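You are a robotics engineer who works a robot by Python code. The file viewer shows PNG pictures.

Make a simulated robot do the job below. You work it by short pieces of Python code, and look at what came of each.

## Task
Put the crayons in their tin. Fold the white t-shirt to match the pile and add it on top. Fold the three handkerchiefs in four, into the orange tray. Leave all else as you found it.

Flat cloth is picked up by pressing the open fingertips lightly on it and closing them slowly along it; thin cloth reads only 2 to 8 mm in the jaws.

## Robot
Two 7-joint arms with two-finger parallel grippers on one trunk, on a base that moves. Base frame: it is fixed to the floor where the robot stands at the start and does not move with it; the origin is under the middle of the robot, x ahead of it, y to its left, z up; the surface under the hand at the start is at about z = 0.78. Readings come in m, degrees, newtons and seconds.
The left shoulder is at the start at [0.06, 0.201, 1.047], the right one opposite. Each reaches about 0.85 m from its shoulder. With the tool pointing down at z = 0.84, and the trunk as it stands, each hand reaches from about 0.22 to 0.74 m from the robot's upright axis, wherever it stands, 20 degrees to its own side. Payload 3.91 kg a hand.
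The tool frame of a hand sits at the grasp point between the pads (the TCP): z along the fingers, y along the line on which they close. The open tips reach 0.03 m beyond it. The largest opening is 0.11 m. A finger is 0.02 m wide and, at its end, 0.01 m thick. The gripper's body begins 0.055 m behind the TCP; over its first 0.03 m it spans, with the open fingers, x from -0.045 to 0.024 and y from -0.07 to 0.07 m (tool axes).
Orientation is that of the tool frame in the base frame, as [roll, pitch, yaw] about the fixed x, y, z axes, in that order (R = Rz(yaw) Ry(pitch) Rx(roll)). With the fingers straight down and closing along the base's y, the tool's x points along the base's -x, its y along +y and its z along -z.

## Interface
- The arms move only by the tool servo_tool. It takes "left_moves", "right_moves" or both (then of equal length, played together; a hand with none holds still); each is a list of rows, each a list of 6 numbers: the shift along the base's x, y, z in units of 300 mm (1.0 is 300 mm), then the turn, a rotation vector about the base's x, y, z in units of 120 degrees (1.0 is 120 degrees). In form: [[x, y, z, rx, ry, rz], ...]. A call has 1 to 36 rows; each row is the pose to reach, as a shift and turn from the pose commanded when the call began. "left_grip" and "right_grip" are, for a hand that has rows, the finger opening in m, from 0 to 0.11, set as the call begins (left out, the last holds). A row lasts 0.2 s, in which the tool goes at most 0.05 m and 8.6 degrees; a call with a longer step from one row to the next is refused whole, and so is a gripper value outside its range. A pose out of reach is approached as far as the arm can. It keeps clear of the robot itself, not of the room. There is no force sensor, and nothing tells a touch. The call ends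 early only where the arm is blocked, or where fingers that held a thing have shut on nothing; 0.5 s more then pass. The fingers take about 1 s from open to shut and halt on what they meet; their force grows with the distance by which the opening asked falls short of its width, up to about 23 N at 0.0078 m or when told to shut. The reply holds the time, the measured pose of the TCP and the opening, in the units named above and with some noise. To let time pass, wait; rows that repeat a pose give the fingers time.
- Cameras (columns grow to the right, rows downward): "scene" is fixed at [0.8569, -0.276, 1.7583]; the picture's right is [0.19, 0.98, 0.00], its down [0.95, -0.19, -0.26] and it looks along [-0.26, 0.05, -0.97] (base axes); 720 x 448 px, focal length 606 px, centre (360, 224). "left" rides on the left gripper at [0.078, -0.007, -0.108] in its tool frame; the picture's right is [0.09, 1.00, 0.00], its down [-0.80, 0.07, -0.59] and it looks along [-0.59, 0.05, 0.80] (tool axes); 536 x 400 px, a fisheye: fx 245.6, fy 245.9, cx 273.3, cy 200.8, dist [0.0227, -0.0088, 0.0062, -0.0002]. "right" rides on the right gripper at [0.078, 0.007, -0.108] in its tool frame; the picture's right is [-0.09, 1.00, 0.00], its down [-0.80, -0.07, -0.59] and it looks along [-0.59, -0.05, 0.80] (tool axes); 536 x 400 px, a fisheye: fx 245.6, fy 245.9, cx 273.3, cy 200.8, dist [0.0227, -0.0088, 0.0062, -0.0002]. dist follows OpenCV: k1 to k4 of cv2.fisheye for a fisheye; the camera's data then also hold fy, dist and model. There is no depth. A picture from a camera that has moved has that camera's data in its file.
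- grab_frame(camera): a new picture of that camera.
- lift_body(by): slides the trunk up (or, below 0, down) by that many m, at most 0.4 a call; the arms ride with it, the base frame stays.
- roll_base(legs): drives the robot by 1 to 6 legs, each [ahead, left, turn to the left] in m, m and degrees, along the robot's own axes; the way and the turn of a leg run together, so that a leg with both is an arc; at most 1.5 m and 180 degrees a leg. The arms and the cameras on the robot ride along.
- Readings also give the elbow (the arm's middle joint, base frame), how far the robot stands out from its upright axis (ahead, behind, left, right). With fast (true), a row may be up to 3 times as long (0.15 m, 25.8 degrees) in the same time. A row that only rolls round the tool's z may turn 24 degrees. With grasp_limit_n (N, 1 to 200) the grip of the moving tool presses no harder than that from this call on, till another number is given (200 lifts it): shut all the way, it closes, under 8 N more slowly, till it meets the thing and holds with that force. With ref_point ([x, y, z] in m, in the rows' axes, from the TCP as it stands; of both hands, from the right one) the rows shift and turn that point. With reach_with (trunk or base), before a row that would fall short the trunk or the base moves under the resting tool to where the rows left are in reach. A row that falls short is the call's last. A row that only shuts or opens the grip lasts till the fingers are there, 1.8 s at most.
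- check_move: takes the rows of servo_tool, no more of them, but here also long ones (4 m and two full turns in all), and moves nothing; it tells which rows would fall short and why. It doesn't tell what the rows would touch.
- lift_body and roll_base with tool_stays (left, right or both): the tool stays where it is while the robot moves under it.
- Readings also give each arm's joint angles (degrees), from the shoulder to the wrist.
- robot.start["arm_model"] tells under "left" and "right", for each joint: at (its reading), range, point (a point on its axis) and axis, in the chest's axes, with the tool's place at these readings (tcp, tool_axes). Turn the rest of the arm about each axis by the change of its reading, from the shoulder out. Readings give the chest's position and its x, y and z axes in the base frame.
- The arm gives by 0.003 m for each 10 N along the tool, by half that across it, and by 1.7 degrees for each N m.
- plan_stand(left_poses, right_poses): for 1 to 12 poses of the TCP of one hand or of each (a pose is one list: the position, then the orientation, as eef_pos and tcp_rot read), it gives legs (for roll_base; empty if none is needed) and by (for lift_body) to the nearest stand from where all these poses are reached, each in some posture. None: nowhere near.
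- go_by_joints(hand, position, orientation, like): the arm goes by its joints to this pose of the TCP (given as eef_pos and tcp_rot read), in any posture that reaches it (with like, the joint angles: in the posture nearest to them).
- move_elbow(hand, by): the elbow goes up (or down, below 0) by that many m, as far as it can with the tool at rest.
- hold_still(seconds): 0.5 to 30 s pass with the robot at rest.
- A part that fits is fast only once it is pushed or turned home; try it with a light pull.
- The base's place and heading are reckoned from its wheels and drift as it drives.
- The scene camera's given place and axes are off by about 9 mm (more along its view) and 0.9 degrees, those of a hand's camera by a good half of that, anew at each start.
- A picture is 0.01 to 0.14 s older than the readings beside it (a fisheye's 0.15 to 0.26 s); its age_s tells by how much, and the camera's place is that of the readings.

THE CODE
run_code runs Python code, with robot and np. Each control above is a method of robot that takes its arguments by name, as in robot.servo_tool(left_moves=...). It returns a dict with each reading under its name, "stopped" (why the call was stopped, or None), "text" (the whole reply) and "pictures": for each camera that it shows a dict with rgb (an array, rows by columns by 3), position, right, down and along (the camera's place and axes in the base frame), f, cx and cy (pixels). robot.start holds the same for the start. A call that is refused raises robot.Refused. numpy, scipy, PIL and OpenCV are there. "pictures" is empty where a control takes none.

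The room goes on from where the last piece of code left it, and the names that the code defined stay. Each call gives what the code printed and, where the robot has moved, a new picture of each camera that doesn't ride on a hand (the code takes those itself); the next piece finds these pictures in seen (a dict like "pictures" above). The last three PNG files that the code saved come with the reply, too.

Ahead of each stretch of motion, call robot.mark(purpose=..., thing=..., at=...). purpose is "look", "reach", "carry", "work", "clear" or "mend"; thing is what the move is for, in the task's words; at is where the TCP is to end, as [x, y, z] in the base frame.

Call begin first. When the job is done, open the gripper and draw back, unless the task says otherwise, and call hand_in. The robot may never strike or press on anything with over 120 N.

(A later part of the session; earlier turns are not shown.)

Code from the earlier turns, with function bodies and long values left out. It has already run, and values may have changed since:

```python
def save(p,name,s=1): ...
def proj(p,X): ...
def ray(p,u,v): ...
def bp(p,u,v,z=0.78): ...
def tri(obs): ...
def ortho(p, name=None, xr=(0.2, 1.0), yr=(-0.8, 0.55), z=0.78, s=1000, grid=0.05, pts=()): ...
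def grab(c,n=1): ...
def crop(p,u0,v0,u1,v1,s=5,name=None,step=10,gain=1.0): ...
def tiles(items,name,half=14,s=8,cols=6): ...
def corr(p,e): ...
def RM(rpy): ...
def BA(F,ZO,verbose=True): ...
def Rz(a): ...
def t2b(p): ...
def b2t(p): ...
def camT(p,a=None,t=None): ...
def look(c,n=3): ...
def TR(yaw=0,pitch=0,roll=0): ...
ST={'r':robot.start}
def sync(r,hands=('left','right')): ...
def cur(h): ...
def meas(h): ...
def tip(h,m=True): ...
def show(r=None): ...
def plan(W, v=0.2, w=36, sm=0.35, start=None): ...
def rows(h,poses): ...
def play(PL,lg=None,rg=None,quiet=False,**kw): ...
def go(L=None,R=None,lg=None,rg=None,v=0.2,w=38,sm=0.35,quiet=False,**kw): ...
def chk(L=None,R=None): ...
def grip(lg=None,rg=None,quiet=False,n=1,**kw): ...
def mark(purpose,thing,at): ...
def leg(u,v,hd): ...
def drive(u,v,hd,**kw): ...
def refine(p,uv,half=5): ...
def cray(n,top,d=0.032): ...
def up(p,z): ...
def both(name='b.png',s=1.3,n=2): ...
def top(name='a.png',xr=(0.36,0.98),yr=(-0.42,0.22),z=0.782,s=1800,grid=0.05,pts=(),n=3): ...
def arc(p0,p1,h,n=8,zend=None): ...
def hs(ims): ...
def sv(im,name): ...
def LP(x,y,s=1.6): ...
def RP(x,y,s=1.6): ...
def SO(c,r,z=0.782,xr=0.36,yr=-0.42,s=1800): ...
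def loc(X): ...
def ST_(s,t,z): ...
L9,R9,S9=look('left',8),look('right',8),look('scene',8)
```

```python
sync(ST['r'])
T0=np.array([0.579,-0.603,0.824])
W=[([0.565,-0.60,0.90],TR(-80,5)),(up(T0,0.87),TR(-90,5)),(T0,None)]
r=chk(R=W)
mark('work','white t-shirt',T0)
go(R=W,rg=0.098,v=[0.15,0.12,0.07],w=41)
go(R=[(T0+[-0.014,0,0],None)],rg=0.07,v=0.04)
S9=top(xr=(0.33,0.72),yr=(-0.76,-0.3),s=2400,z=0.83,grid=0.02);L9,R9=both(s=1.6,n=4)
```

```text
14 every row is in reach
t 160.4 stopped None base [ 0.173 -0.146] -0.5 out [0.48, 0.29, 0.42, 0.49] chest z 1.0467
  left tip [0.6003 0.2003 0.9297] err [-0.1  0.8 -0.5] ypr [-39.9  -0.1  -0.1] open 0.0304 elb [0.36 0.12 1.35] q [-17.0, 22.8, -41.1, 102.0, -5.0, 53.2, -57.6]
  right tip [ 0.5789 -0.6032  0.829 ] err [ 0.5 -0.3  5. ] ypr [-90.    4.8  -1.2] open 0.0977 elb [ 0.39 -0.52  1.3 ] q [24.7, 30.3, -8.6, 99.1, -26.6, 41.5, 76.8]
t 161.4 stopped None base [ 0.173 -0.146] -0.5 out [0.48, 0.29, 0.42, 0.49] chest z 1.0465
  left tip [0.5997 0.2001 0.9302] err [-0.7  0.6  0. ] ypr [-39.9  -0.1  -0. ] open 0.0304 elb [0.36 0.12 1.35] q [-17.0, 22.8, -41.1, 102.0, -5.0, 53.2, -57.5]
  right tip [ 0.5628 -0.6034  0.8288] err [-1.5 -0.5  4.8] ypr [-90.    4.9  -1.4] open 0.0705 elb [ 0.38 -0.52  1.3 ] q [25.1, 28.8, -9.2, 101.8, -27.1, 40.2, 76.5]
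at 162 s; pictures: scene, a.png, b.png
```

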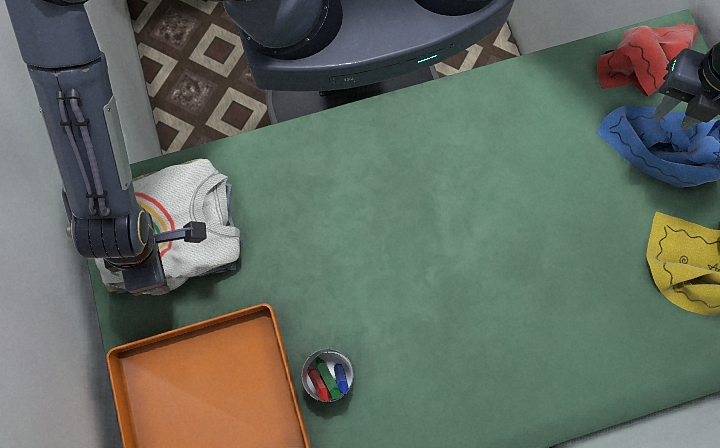

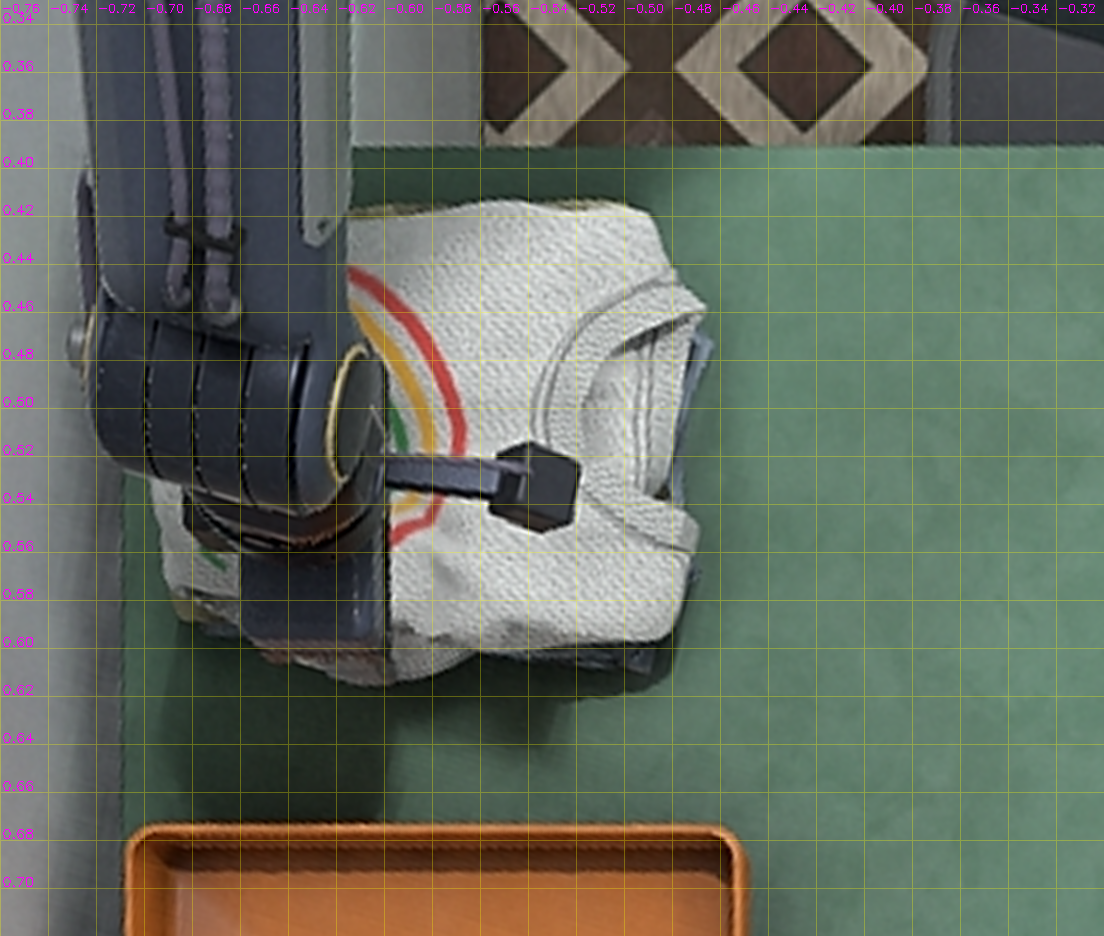

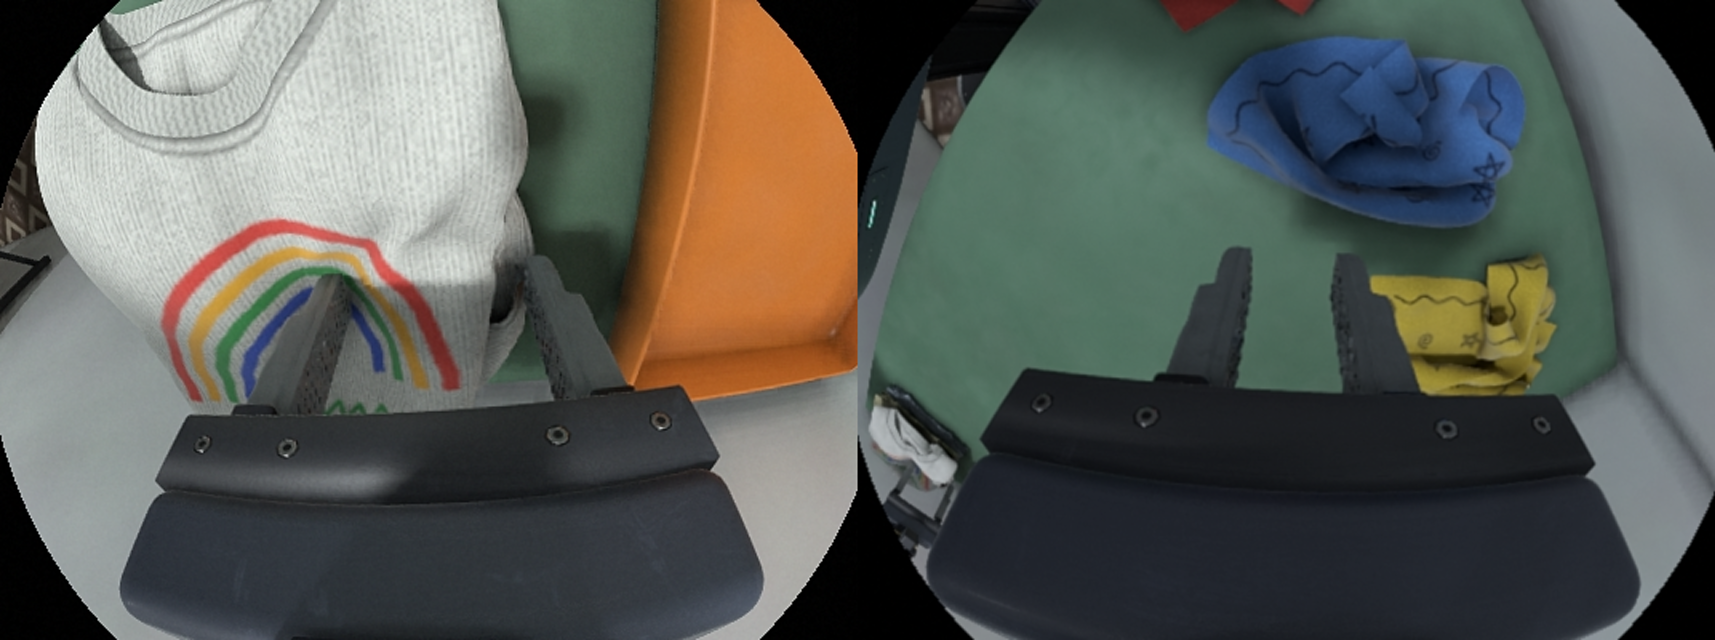

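```python
go(R=[([0.57,-0.603,0.845],TR(-90,5,-5)),([0.581,-0.603,0.84],TR(-90,5,-11)),([0.581,-0.603,0.8175],None)],rg=0.10,v=[0.04,0.03,0.06])
go(R=[([0.563,-0.603,0.821],None)],rg=0.064,v=0.05)
L9,R9=both(name='c.png',s=1.6,n=3)
go(R=[([0.566,-0.603,0.87],TR(-90,5,0)),([0.51,-0.66,0.885],TR(-90,10,0))],rg=0.085,v=0.12)
S9=top(xr=(0.33,0.72),yr=(-0.76,-0.3),s=2400,z=0.83,grid=0.02);L9,R9=both(s=1.6,n=4)
```

```text
t 163.5 stopped None base [ 0.173 -0.146] -0.5 out [0.51, 0.29, 0.42, 0.49] chest z 1.0466
  left tip [0.6003 0.2    0.9303] err [-0.2  0.5  0.1] ypr [-39.9  -0.1  -0. ] open 0.0304 elb [0.36 0.12 1.35] q [-17.0, 22.7, -41.1, 102.1, -5.1, 53.2, -57.5]
  right tip [ 0.5806 -0.603   0.8203] err [-0.1 -0.1  2.8] ypr [-90.    4.9 -11.6] open 0.0998 elb [ 0.42 -0.51  1.27] q [21.5, 37.1, -10.2, 90.4, -26.5, 54.1, 78.4]
t 164.7 stopped None base [ 0.173 -0.146] -0.5 out [0.49, 0.29, 0.42, 0.49] chest z 1.0465
  left tip [0.6005 0.1998 0.9301] err [ 0.   0.3 -0.1] ypr [-39.9  -0.1  -0. ] open 0.0304 elb [0.36 0.12 1.35] q [-17.0, 22.7, -41.1, 102.0, -5.0, 53.3, -57.5]
  right tip [ 0.562  -0.6035  0.8231] err [-0.6 -0.5  2. ] ypr [-90.    5.  -11.9] open 0.0647 elb [ 0.41 -0.51  1.28] q [21.7, 34.9, -11.0, 93.9, -27.2, 52.7, 78.3]
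t 166.7 stopped None base [ 0.173 -0.146] -0.5 out [0.48, 0.29, 0.42, 0.54] chest z 1.0464
  left tip [0.6005 0.1996 0.9302] err [0.1 0.1 0. ] ypr [-39.9  -0.1  -0. ] open 0.0304 elb [0.36 0.12 1.35] q [-17.0, 22.7, -41.1, 102.0, -5.0, 53.3, -57.5]
  right tip [ 0.5096 -0.66    0.8848] err [-0.2 -0.1 -0.1] ypr [-89.8   9.8  -0.4] open 0.0847 elb [ 0.32 -0.5   1.34] q [28.1, 16.9, -13.3, 105.5, -28.7, 41.8, 68.1]
at 167 s; pictures: scene, c.png, a.png, b.png
```

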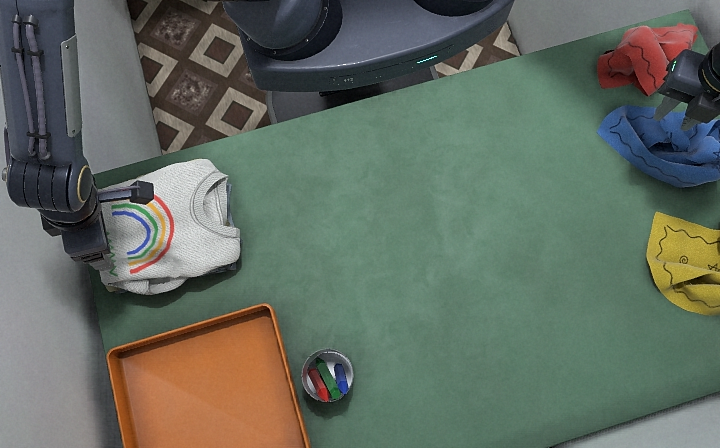

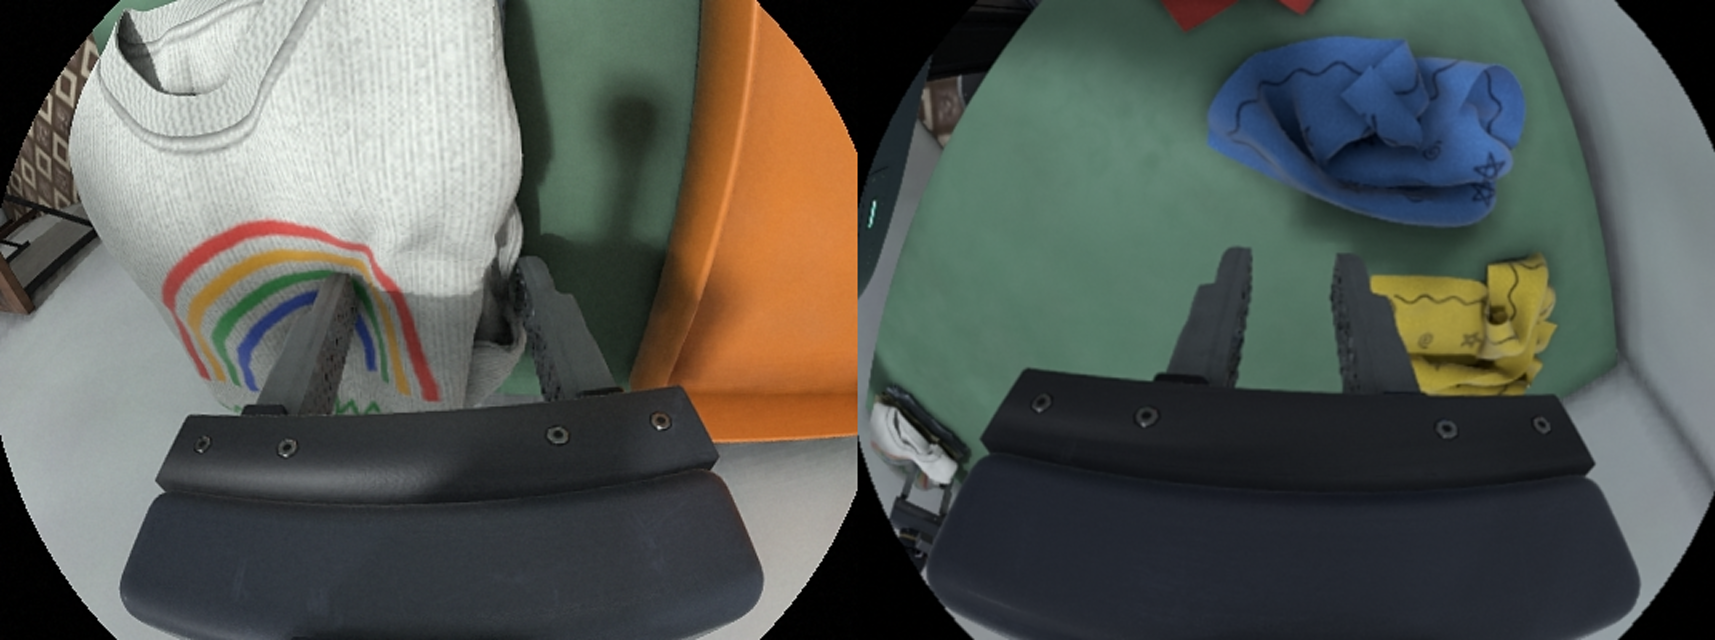

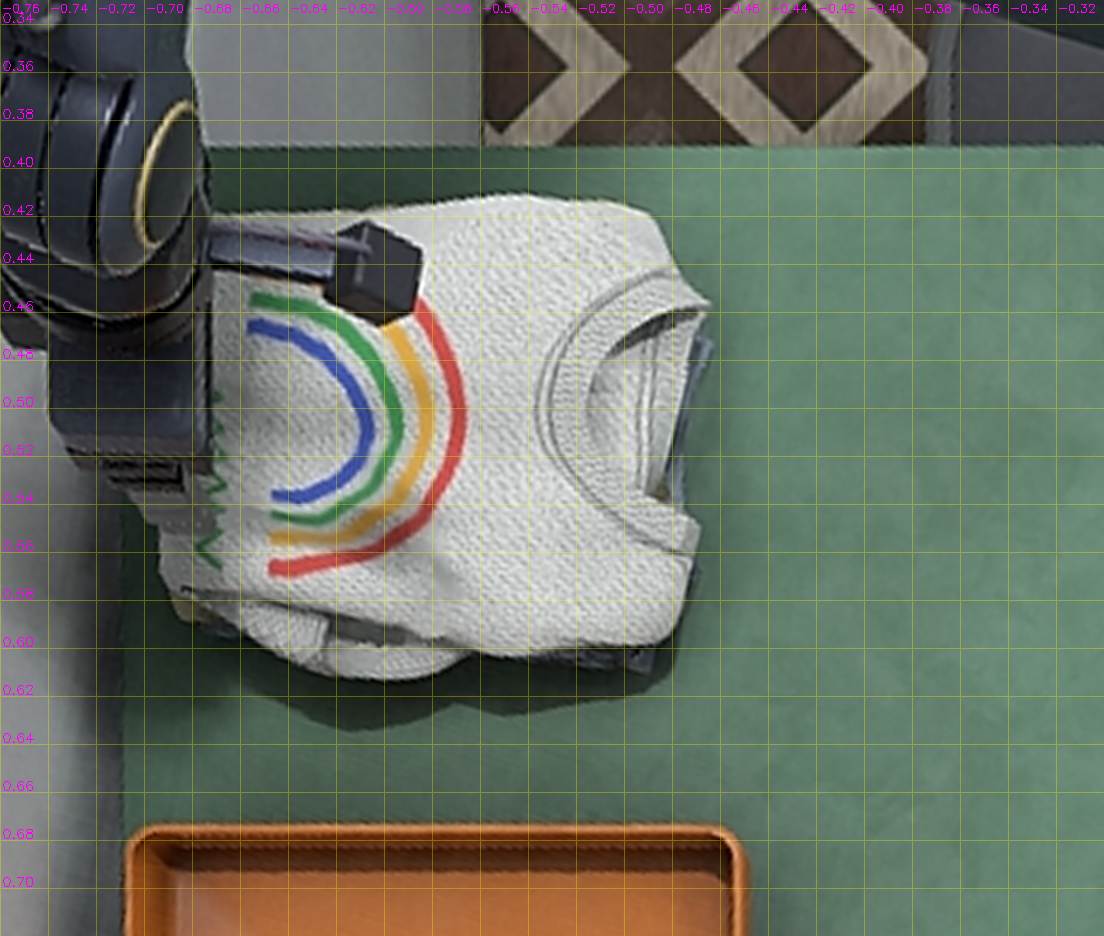

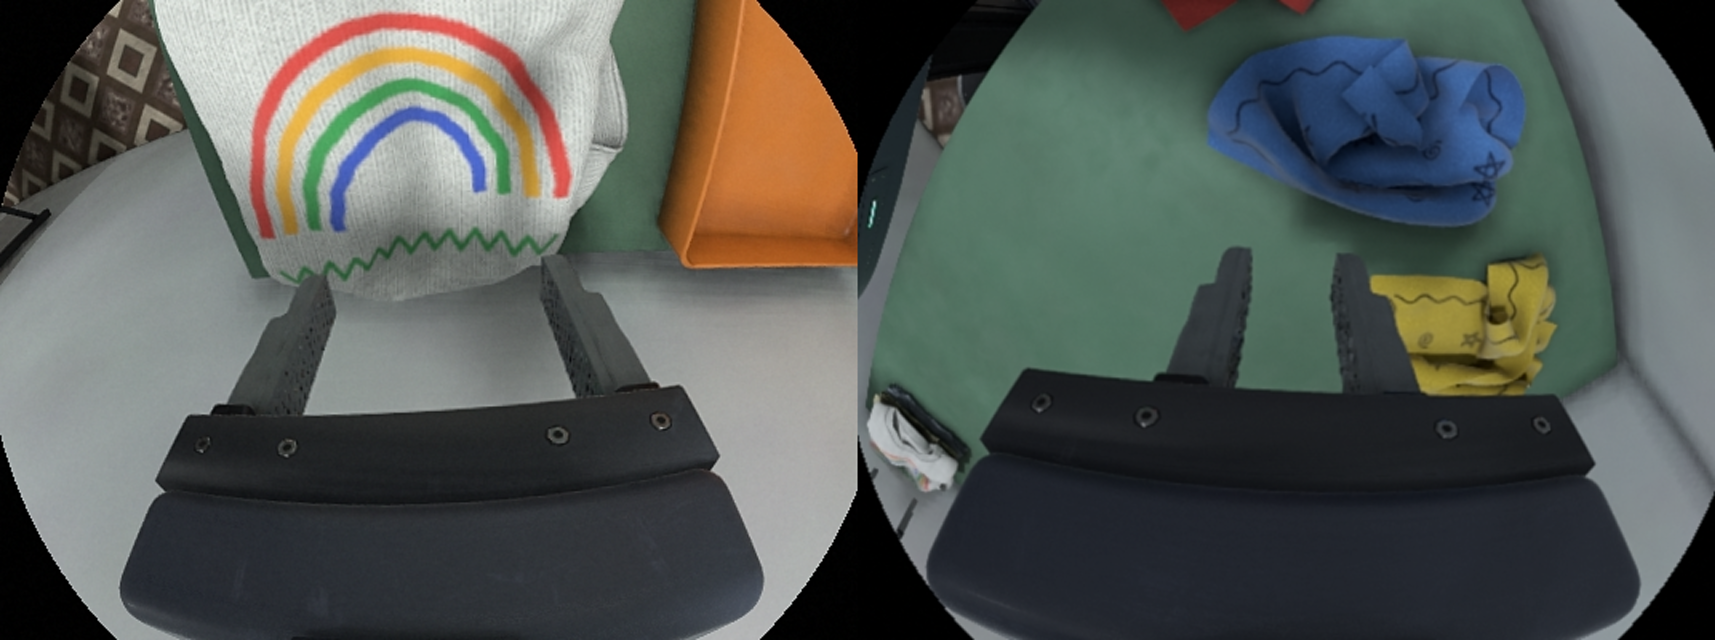

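```python
sync(ST['r'])
mark('work','white t-shirt',[0.51,-0.667,0.83])
go(R=[([0.51,-0.667,0.829],TR(-90,10))],v=0.08)
go(R=[([0.51,-0.662,0.868],None),([0.523,-0.615,0.868],TR(-90,0)),([0.523,-0.61,0.85],None),([0.523,-0.61,0.828],None)],v=[0.12,0.12,0.1,0.07],sm=0.2)
go(R=[([0.523,-0.605,0.868],None),([0.53,-0.55,0.868],None),([0.53,-0.545,0.85],None),([0.53,-0.545,0.828],None)],rg=0.06,v=[0.12,0.12,0.1,0.07],sm=0.2)
mark('clear','white t-shirt',[0.53,-0.45,0.93])
go(R=[([0.53,-0.54,0.87],None),([0.53,-0.44,0.93],TR(-70,15))],v=0.18)
L9,R9,S9=look('left',8),look('right',8),look('scene',8)
sv(crop(S9,85,145,255,310,6),'a.png');save(R9,'b.png',2);sv(crop(L9,0,230,90,320,8,gain=1.3),'c.png')
```

```text
t 168.1 stopped None base [ 0.173 -0.146] -0.5 out [0.48, 0.29, 0.42, 0.55] chest z 1.046
  left tip [0.6003 0.2001 0.93  ] err [-0.3  0.5 -0.2] ypr [-39.9  -0.1  -0.1] open 0.0304 elb [0.36 0.12 1.35] q [-17.0, 22.7, -41.1, 102.0, -5.0, 53.3, -57.5]
  right tip [ 0.5107 -0.6667  0.8323] err [0.7 0.2 3.4] ypr [-90.    9.9  -0.1] open 0.0847 elb [ 0.35 -0.52  1.31] q [31.9, 24.1, -12.8, 105.8, -30.7, 33.3, 70.1]
t 170.3 stopped None base [ 0.173 -0.146] -0.5 out [0.48, 0.29, 0.42, 0.51] chest z 1.0461
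  left tip [0.6002 0.2001 0.9302] err [-0.4  0.5  0. ] ypr [-39.9  -0.1  -0.1] open 0.0304 elb [0.36 0.12 1.35] q [-17.0, 22.7, -41.1, 102.0, -5.1, 53.3, -57.5]
  right tip [ 0.5229 -0.6102  0.8323] err [ 0.1 -0.2  4.3] ypr [-90.1  -0.   -0.4] open 0.0847 elb [ 0.35 -0.52  1.31] q [32.3, 24.1, -8.2, 105.9, -19.6, 39.1, 64.4]
t 172.5 stopped None base [ 0.173 -0.146] -0.5 out [0.48, 0.29, 0.42, 0.44] chest z 1.0461
  left tip [0.6003 0.1999 0.9303] err [-0.3  0.3  0.1] ypr [-39.9  -0.1  -0. ] open 0.0304 elb [0.36 0.12 1.35] q [-17.1, 22.7, -41.1, 102.0, -5.1, 53.4, -57.5]
  right tip [ 0.531  -0.5451  0.8307] err [1.2 0.1 2.7] ypr [-90.2   0.4  -0.4] open 0.0597 elb [ 0.35 -0.5   1.32] q [22.3, 23.3, -9.4, 113.4, -24.3, 35.7, 78.1]
t 174.5 stopped None base [ 0.173 -0.146] -0.5 out [0.48, 0.29, 0.42, 0.38] chest z 1.0458
  left tip [0.6005 0.2    0.93  ] err [ 0.   0.4 -0.2] ypr [-39.9  -0.1  -0.1] open 0.0304 elb [0.36 0.12 1.35] q [-17.1, 22.7, -41.1, 101.9, -5.1, 53.4, -57.5]
  right tip [ 0.5306 -0.4397  0.93  ] err [0.7 0.4 0. ] ypr [-70.5  15.2  -0.1] open 0.0597 elb [ 0.28 -0.46  1.36] q [-4.8, 9.2, -3.0, 125.3, -46.0, 50.9, 102.5]
at 174 s; pictures: scene, a.png, b.png, c.png
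```

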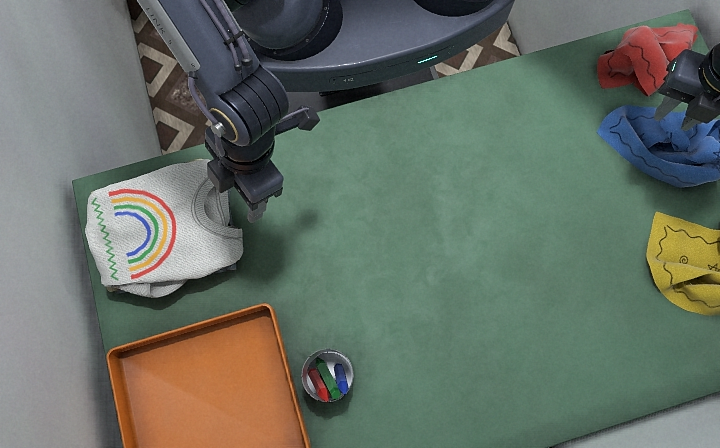

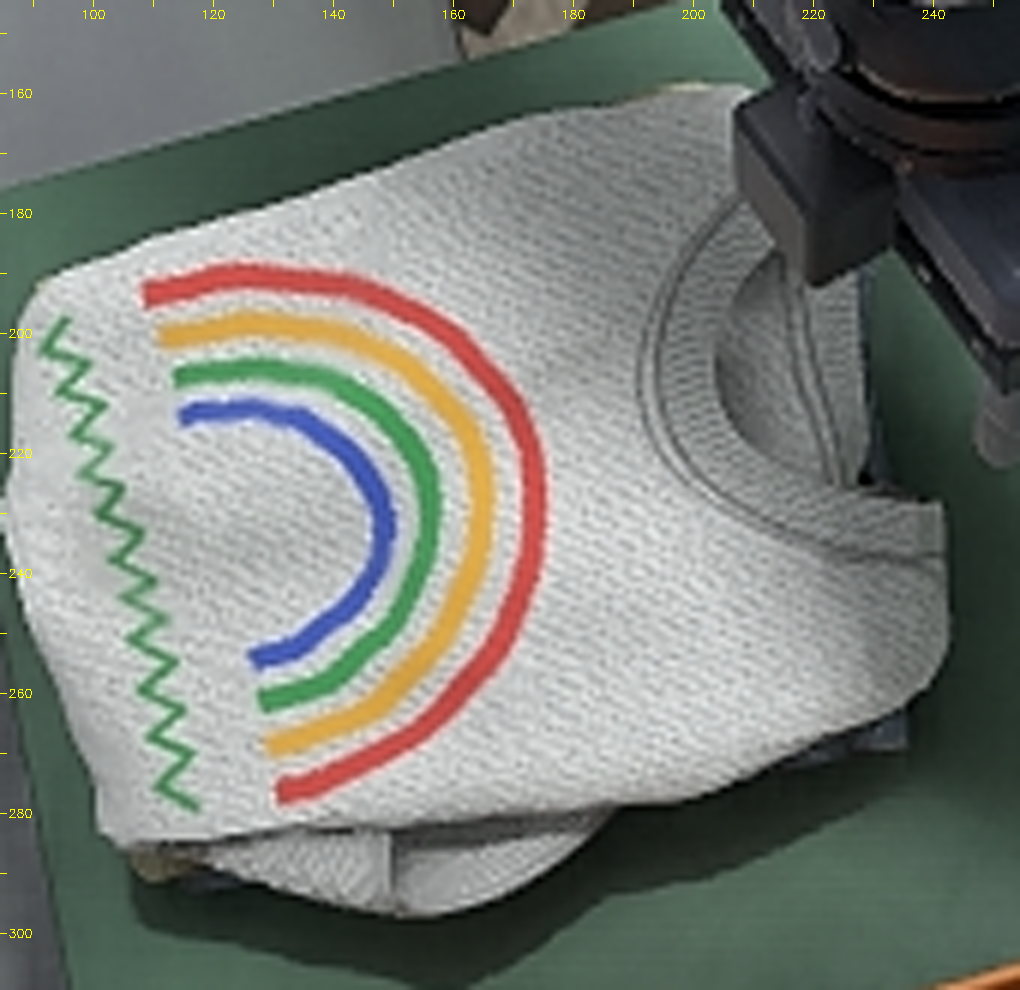

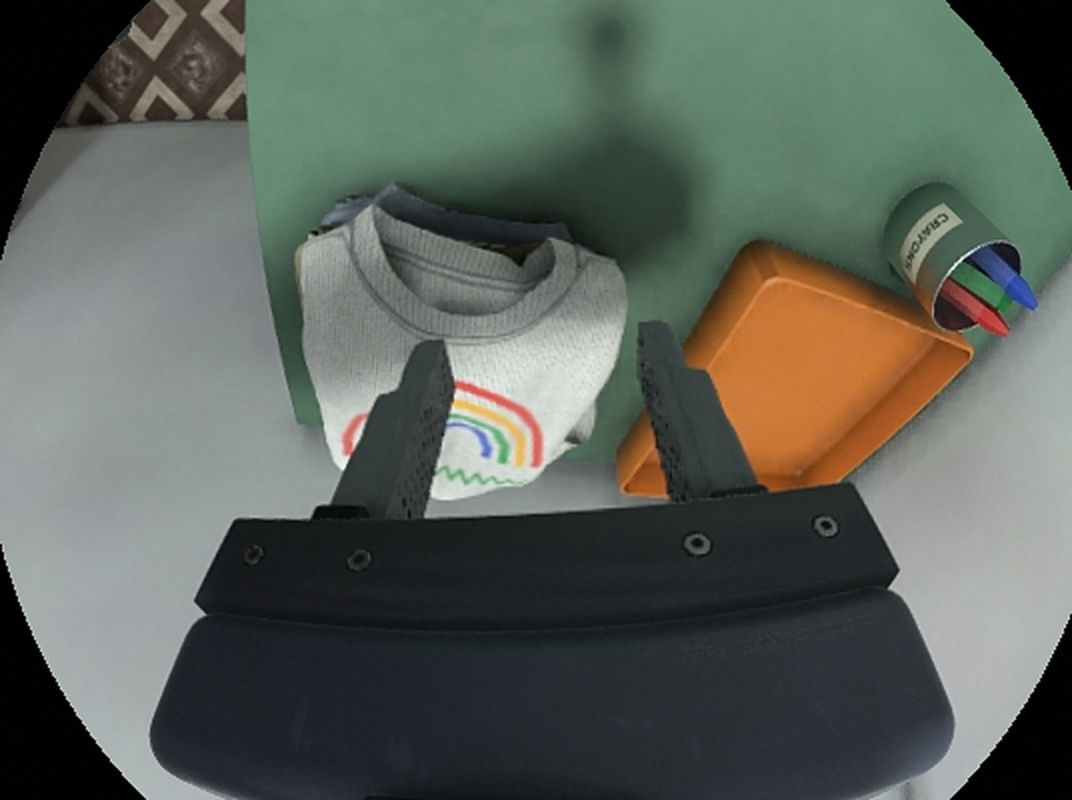

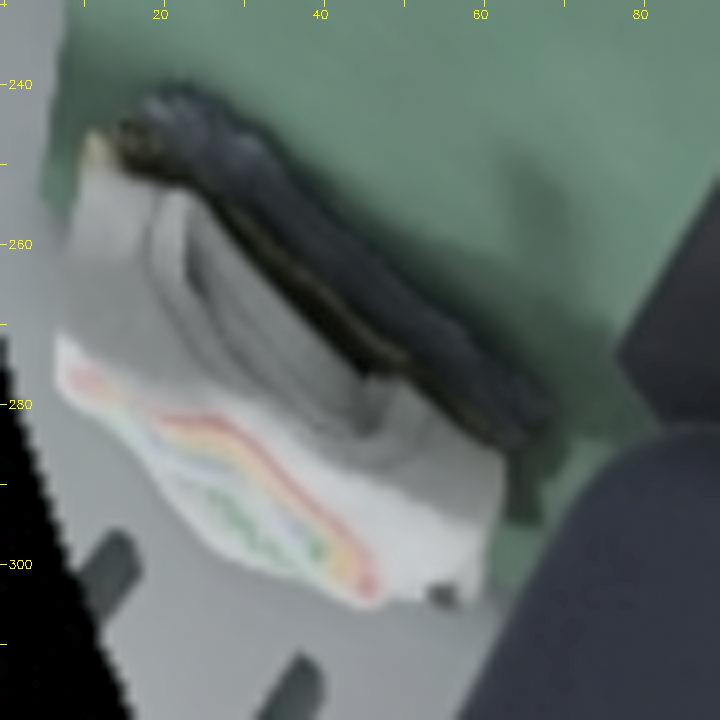

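```python
for k,o in {'blue_far':[(S9,126.5,254.5),(R9,244,228.5)],'green_far':[(S9,128,261),(R9,252,231)],'red_far':[(S9,130.5,276.5),(R9,268.5,233)],'red_near':[(S9,108.5,193.5),(R9,174,227)],'neckf':[(S9,241,228),(R9,279,118)],'bulge':[(S9,150,296),(R9,292,222)]}.items():
    X,e=tri(o);print(k,np.round(X,4),np.round(e,4))
ortho(S9,'a.png',xr=(0.37,0.66),yr=(-0.74,-0.42),s=3000,z=0.835,grid=0.02)
sv(crop(L9,130,0,470,250,4,gain=1.3),'b.png');sv(crop(S9,585,10,720,325,4,gain=1.1),'c.png')
```

```text
blue_far [ 0.542  -0.6434  0.8441] [0.0007 0.0007]
green_far [ 0.554  -0.6421  0.8477] [0.0005 0.0005]
red_far [ 0.5792 -0.643   0.8476] [0. 0.]
red_near [ 0.439  -0.6481  0.8542] [0.0023 0.0023]
neckf [ 0.5466 -0.4653  0.8185] [0.0018 0.0018]
bulge [ 0.613  -0.6254  0.8335] [0.001 0.001]
at 174 s; pictures: a.png, b.png, c.png
```

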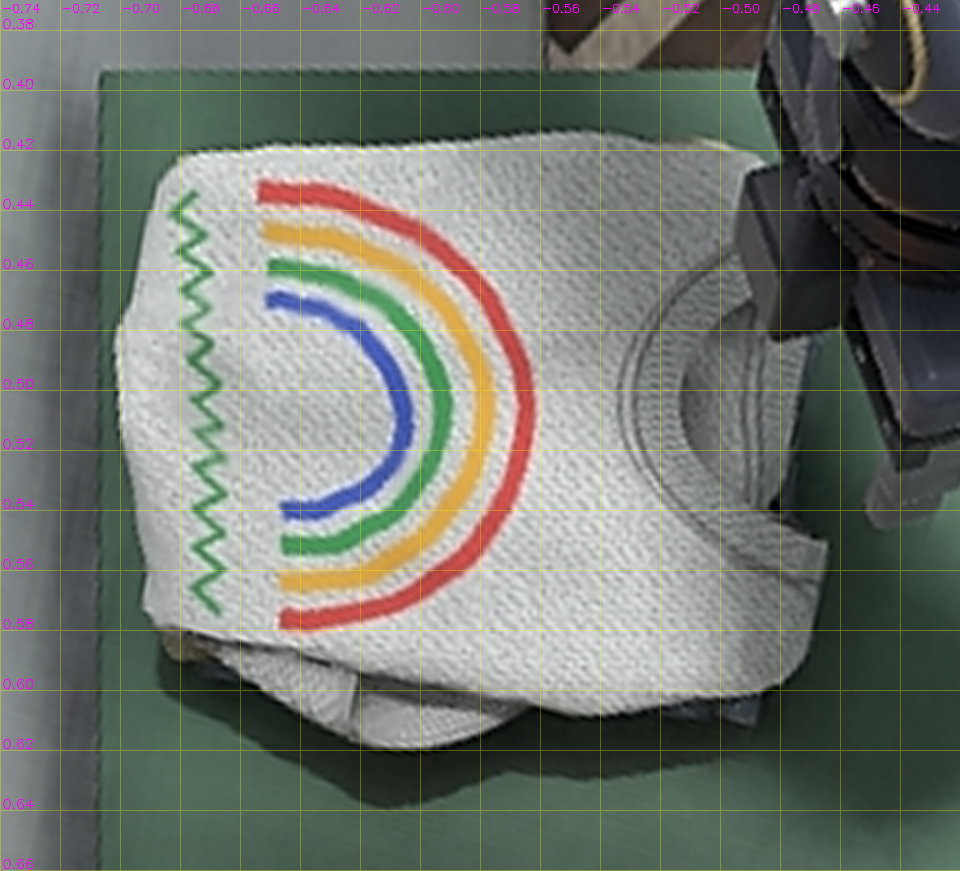

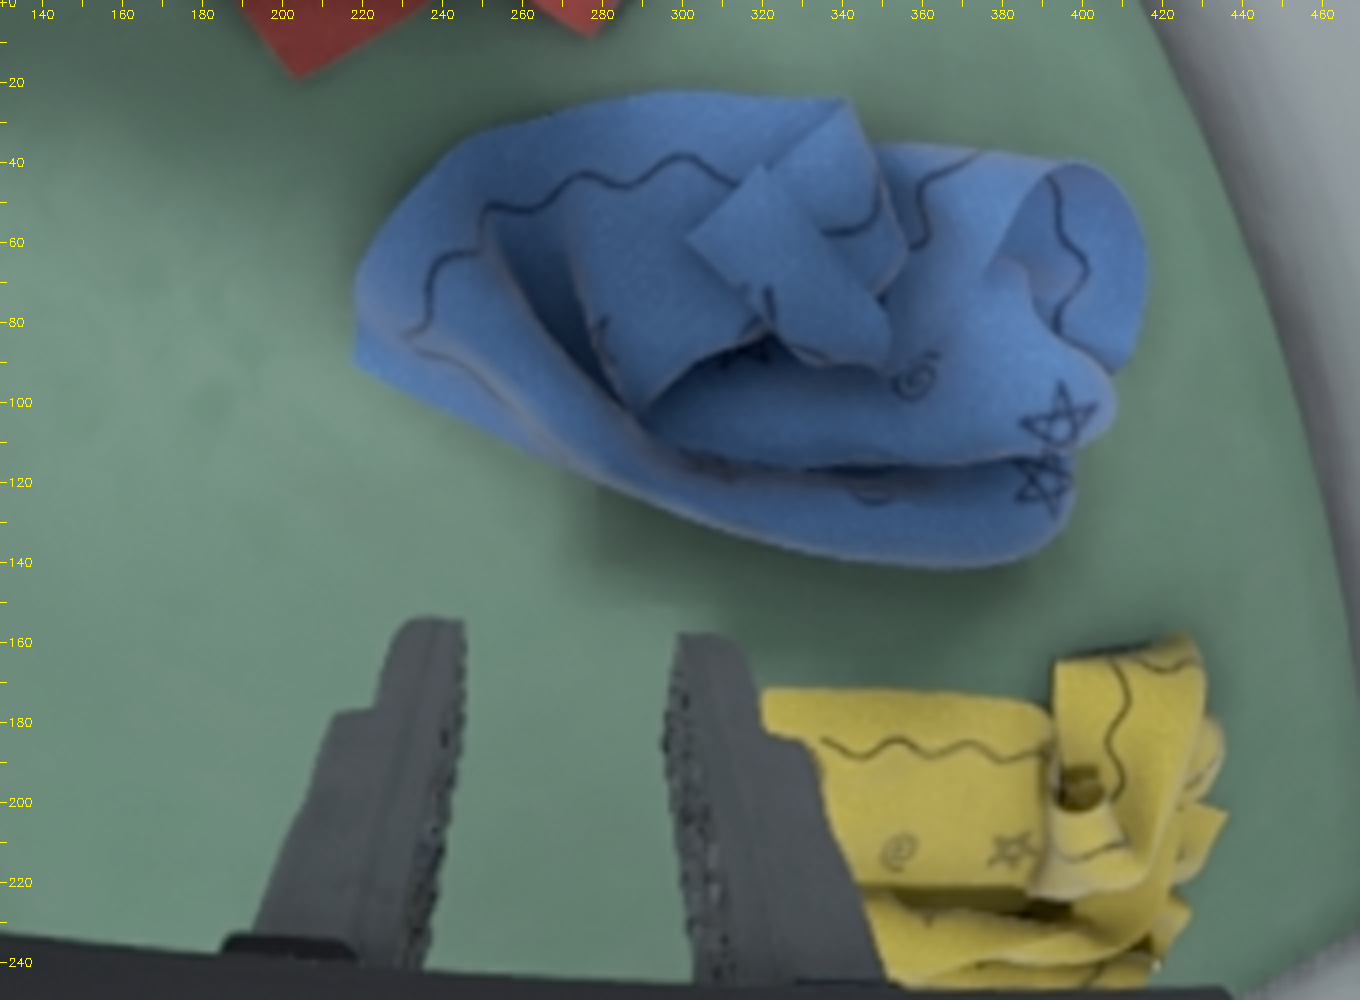

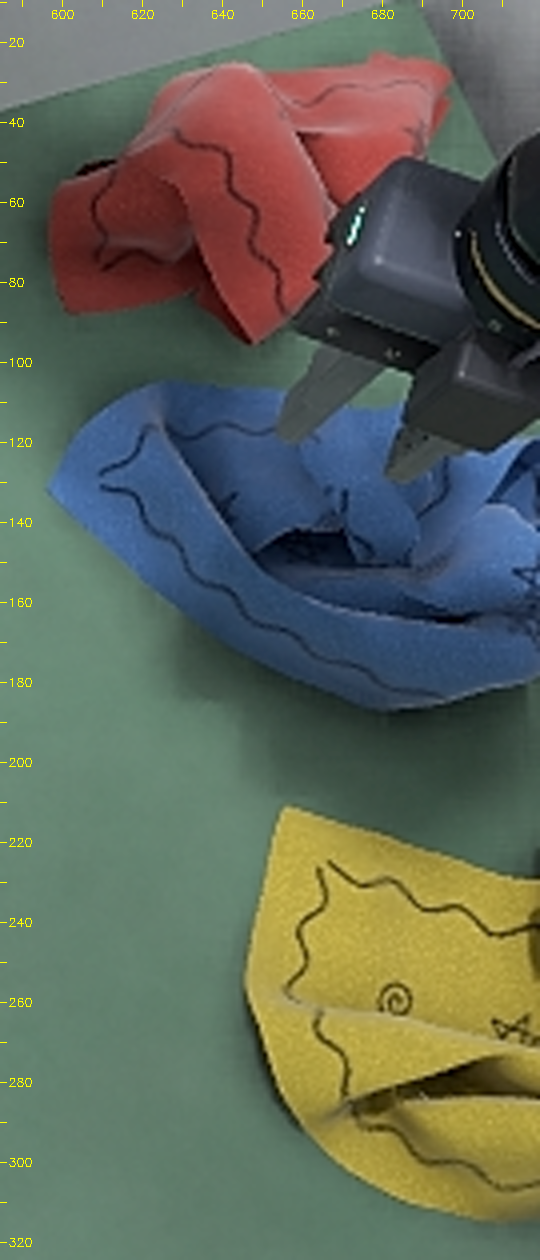

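```python
sync(ST['r'])
def dirv(a): return np.array([np.cos(np.radians(a)),np.sin(np.radians(a)),0])
YA=bp(S9,655.5,211,0.781);e1=bp(S9,700,227,0.781)-YA;e2=bp(S9,646,250,0.781)-YA
a1,a2=[np.degrees(np.arctan2(e[1],e[0])) for e in(e1,e2)];DA=(a1+a2)/2;print(YA,a1,a2,DA)
G=YA+dirv(DA)*0.026;G[2]=0.779
mark('reach','yellow handkerchief',G)
go(L=[(up(G,0.85),TR(DA-90)),(up(G,0.805),None)],lg=0.028,v=[0.18,0.1])
L9=look('left',4)
def pre(p,G,yaw,op,name='a.png',z=0.781,h=0.06):
    y=dirv(yaw+90);x=dirv(yaw)
    ortho(p,name,xr=(G[0]-h,G[0]+h),yr=(G[1]-h,G[1]+h),z=z,s=int(400/h),grid=0.01,pts=[G+y*op/2*a+x*0.008*b for a in(-1,1) for b in(-1,1)])
pre(L9,G,DA-90,0.028);save(L9,'b.png',2)
```

```text
[0.70729719 0.20392743 0.781     ] 51.788763146346746 -36.51429945021561 7.637231848065568
t 176.9 stopped None base [ 0.173 -0.146] -0.5 out [0.62, 0.29, 0.46, 0.38] chest z 1.0463
  left tip [0.7329 0.2074 0.8043] err [-0.3  0.1 -0.7] ypr [-82.3   0.1   0.2] open 0.0273 elb [0.5  0.14 1.24] q [3.7, 51.2, -23.1, 74.4, -1.5, 50.2, -98.6]
  right tip [ 0.531  -0.4399  0.9297] err [ 0.3 -0.2 -0.3] ypr [-70.5  15.1   0. ] open 0.0597 elb [ 0.28 -0.46  1.36] q [-4.7, 9.2, -3.1, 125.3, -46.0, 50.7, 102.4]
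at 177 s; pictures: scene, a.png, b.png
```

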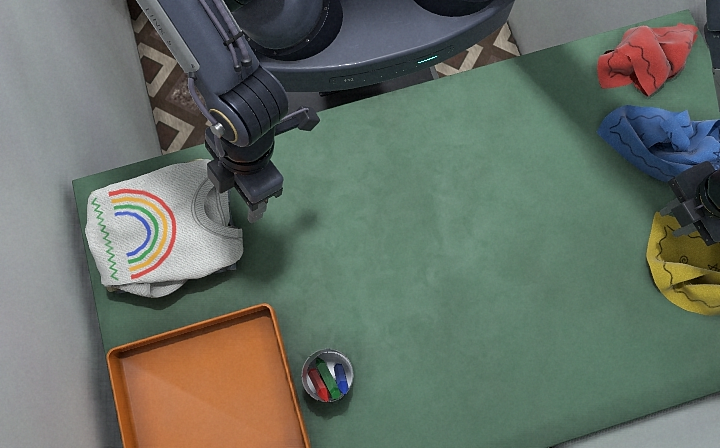

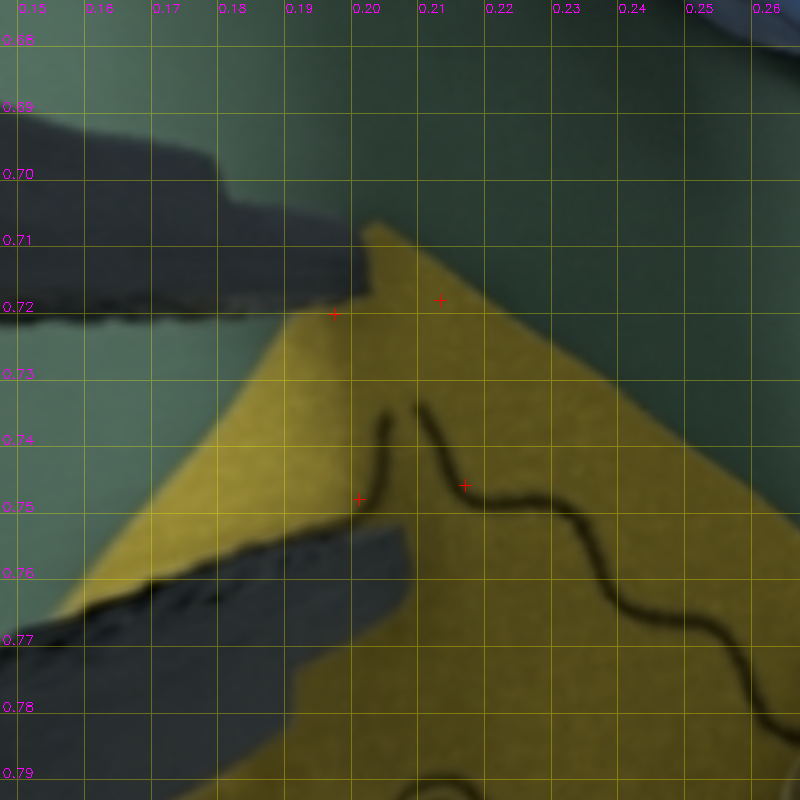

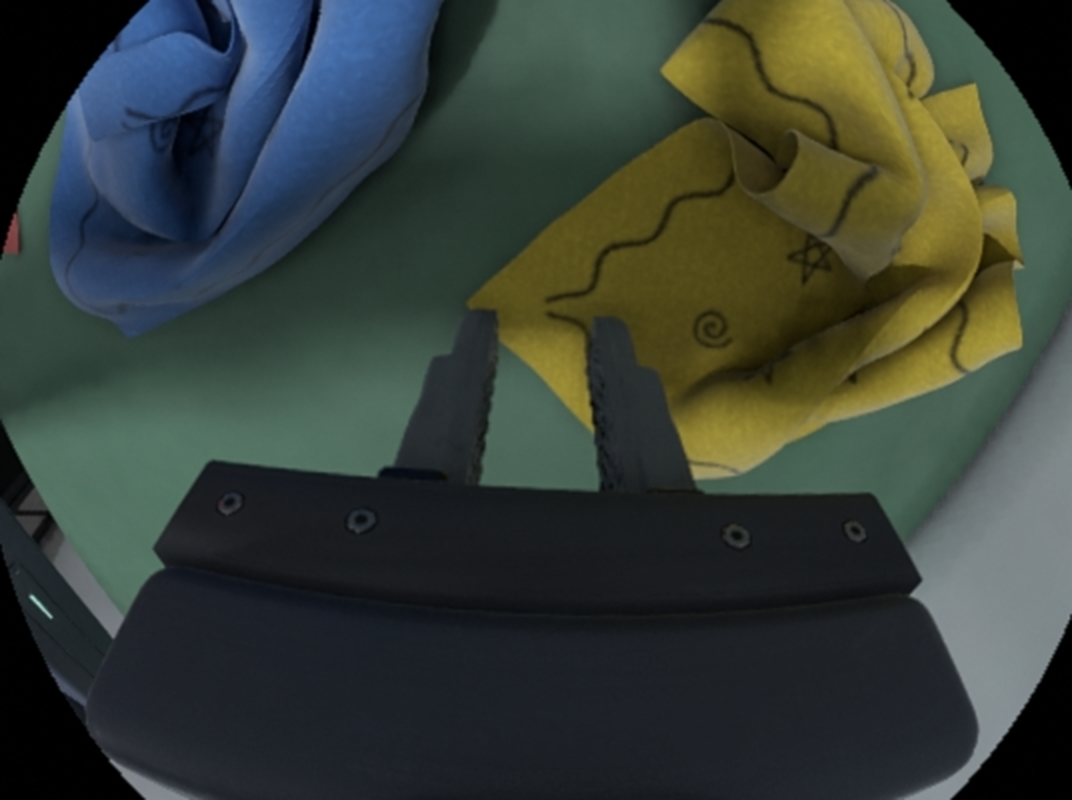

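```python
def pinch(GL=None,GR=None,lim=7.5,v=0.06):
    go(L=[(GL,None)] if GL is not None else None,R=[(GR,None)] if GR is not None else None,v=v,quiet=True)
    print('press',[np.round((meas(h)[0]-cur(h)[0])[2]*1000,1) for h in('left','right')],[np.round(tip(h),4) for h in('left','right')])
    r=grip(lg=None if GL is None else 0.0,rg=None if GR is None else 0.0,grasp_limit_n=lim,quiet=True)
    print('open',r['left_opening'],r['right_opening']);return r
sync(ST['r'])
G[2]=0.779
W=[([0.725,0.205,0.90],TR(DA-90,0,10)),([0.69,0.12,1.10],TR(-110,0,40)),([0.70,-0.14,1.21],TR(-135,0,55))]
W2=[([0.67,-0.11,1.15],None),([0.52,0.04,0.90],TR(-135,0,30)),([0.47,0.085,0.81],TR(-135,0,8))]
r=chk(L=[(G,None)]+W+W2)
if 'every row is in reach' in r['text']:
    r=pinch(GL=G)
    if r['left_opening']>0.0008:
        mark('work','yellow handkerchief',W[-1][0])
        go(L=W,lg=0,grasp_limit_n=16,v=0.2)
    S9=top();both(s=1.6)
```

```text
30 every row is in reach
press [np.float64(2.3), np.float64(0.2)] [array([0.733 , 0.2075, 0.7813]), array([ 0.5308, -0.44  ,  0.9299])]
open 0.002 0.0597
t 184.7 stopped None base [ 0.173 -0.146] -0.5 out [0.54, 0.29, 0.37, 0.38] chest z 1.0469
  left tip [ 0.7005 -0.1398  1.2107] err [0.6 0.2 0.8] ypr [-135.     0.3   54.8] open 0.002 elb [0.29 0.15 1.37] q [-21.8, 10.0, 3.8, 93.0, 5.0, 34.8, -119.1]
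  right tip [ 0.531  -0.4402  0.9297] err [ 0.1 -0.3  0. ] ypr [-70.5  15.1   0. ] open 0.0597 elb [ 0.29 -0.46  1.36] q [-4.6, 9.4, -3.1, 125.2, -46.0, 50.6, 102.4]
at 189 s; pictures: scene, a.png, b.png
```

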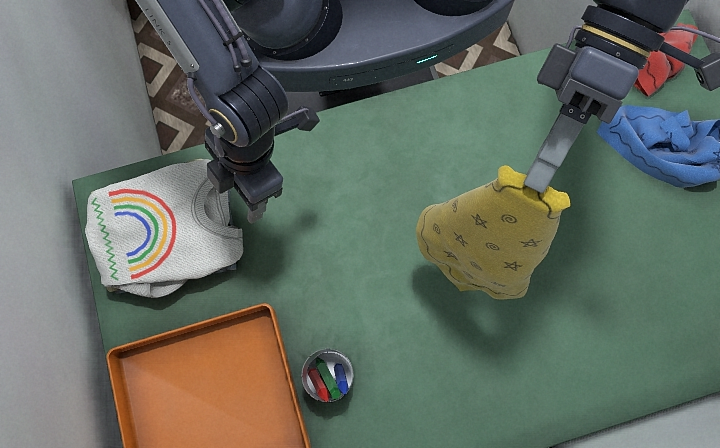

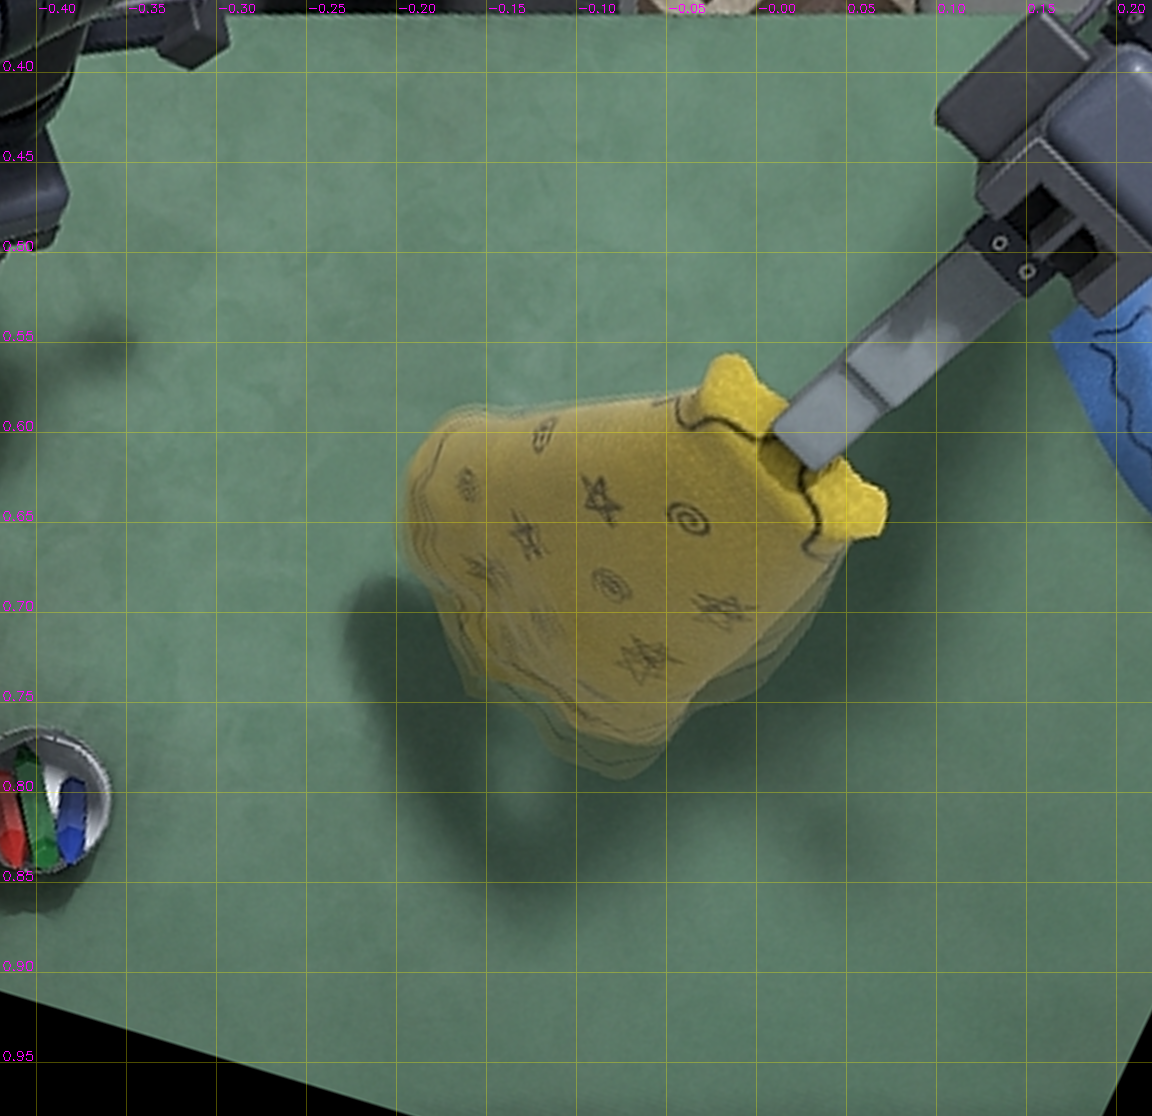

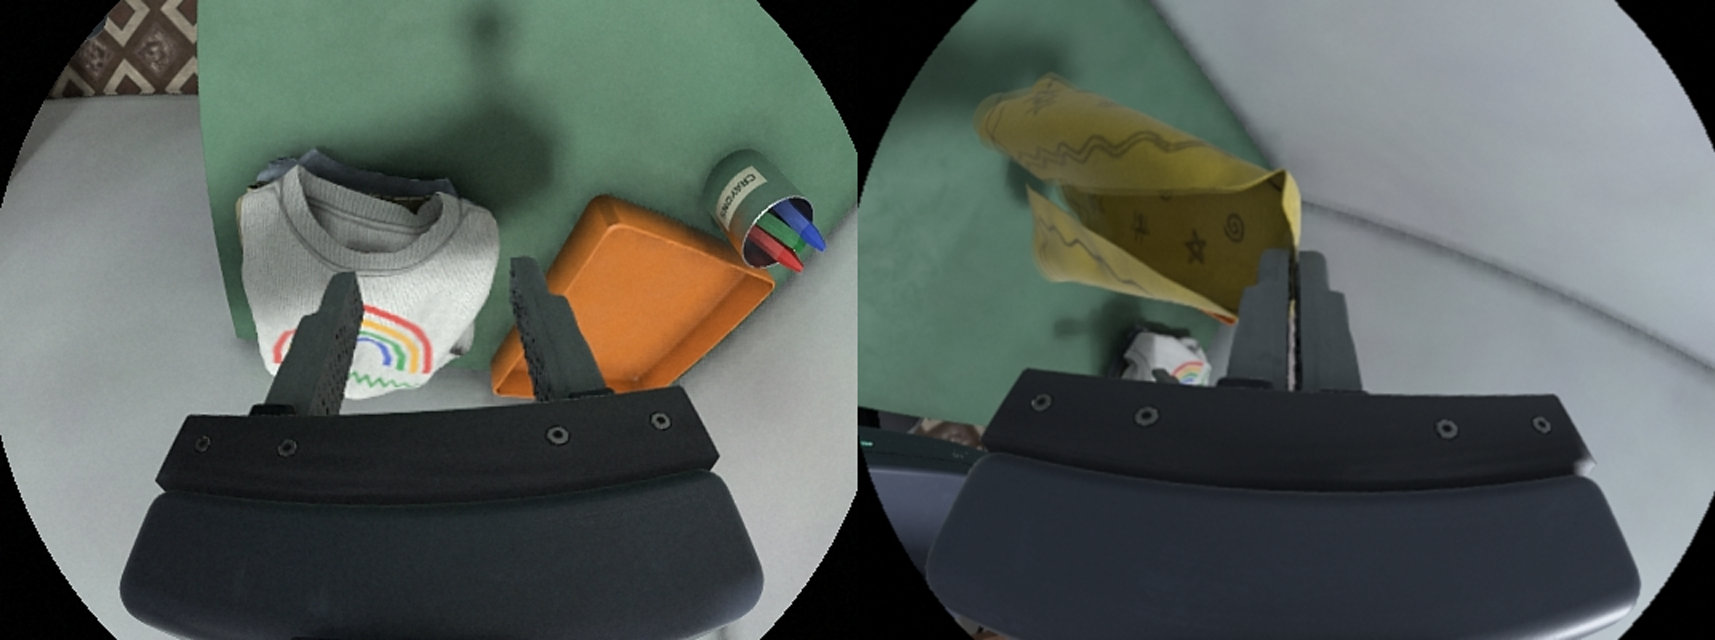

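```python
L9,S9=look('left',1),look('scene',1)
L9b=look('left',1)
sv(hs([crop(L9,50,25,300,230,4,gain=1.3)]),'a.png');sv(crop(S9,400,150,590,340,5),'b.png');sv(crop(L9b,50,25,300,230,4,gain=1.3),'c.png')
```

```text
at 189 s; pictures: a.png, b.png, c.png
```

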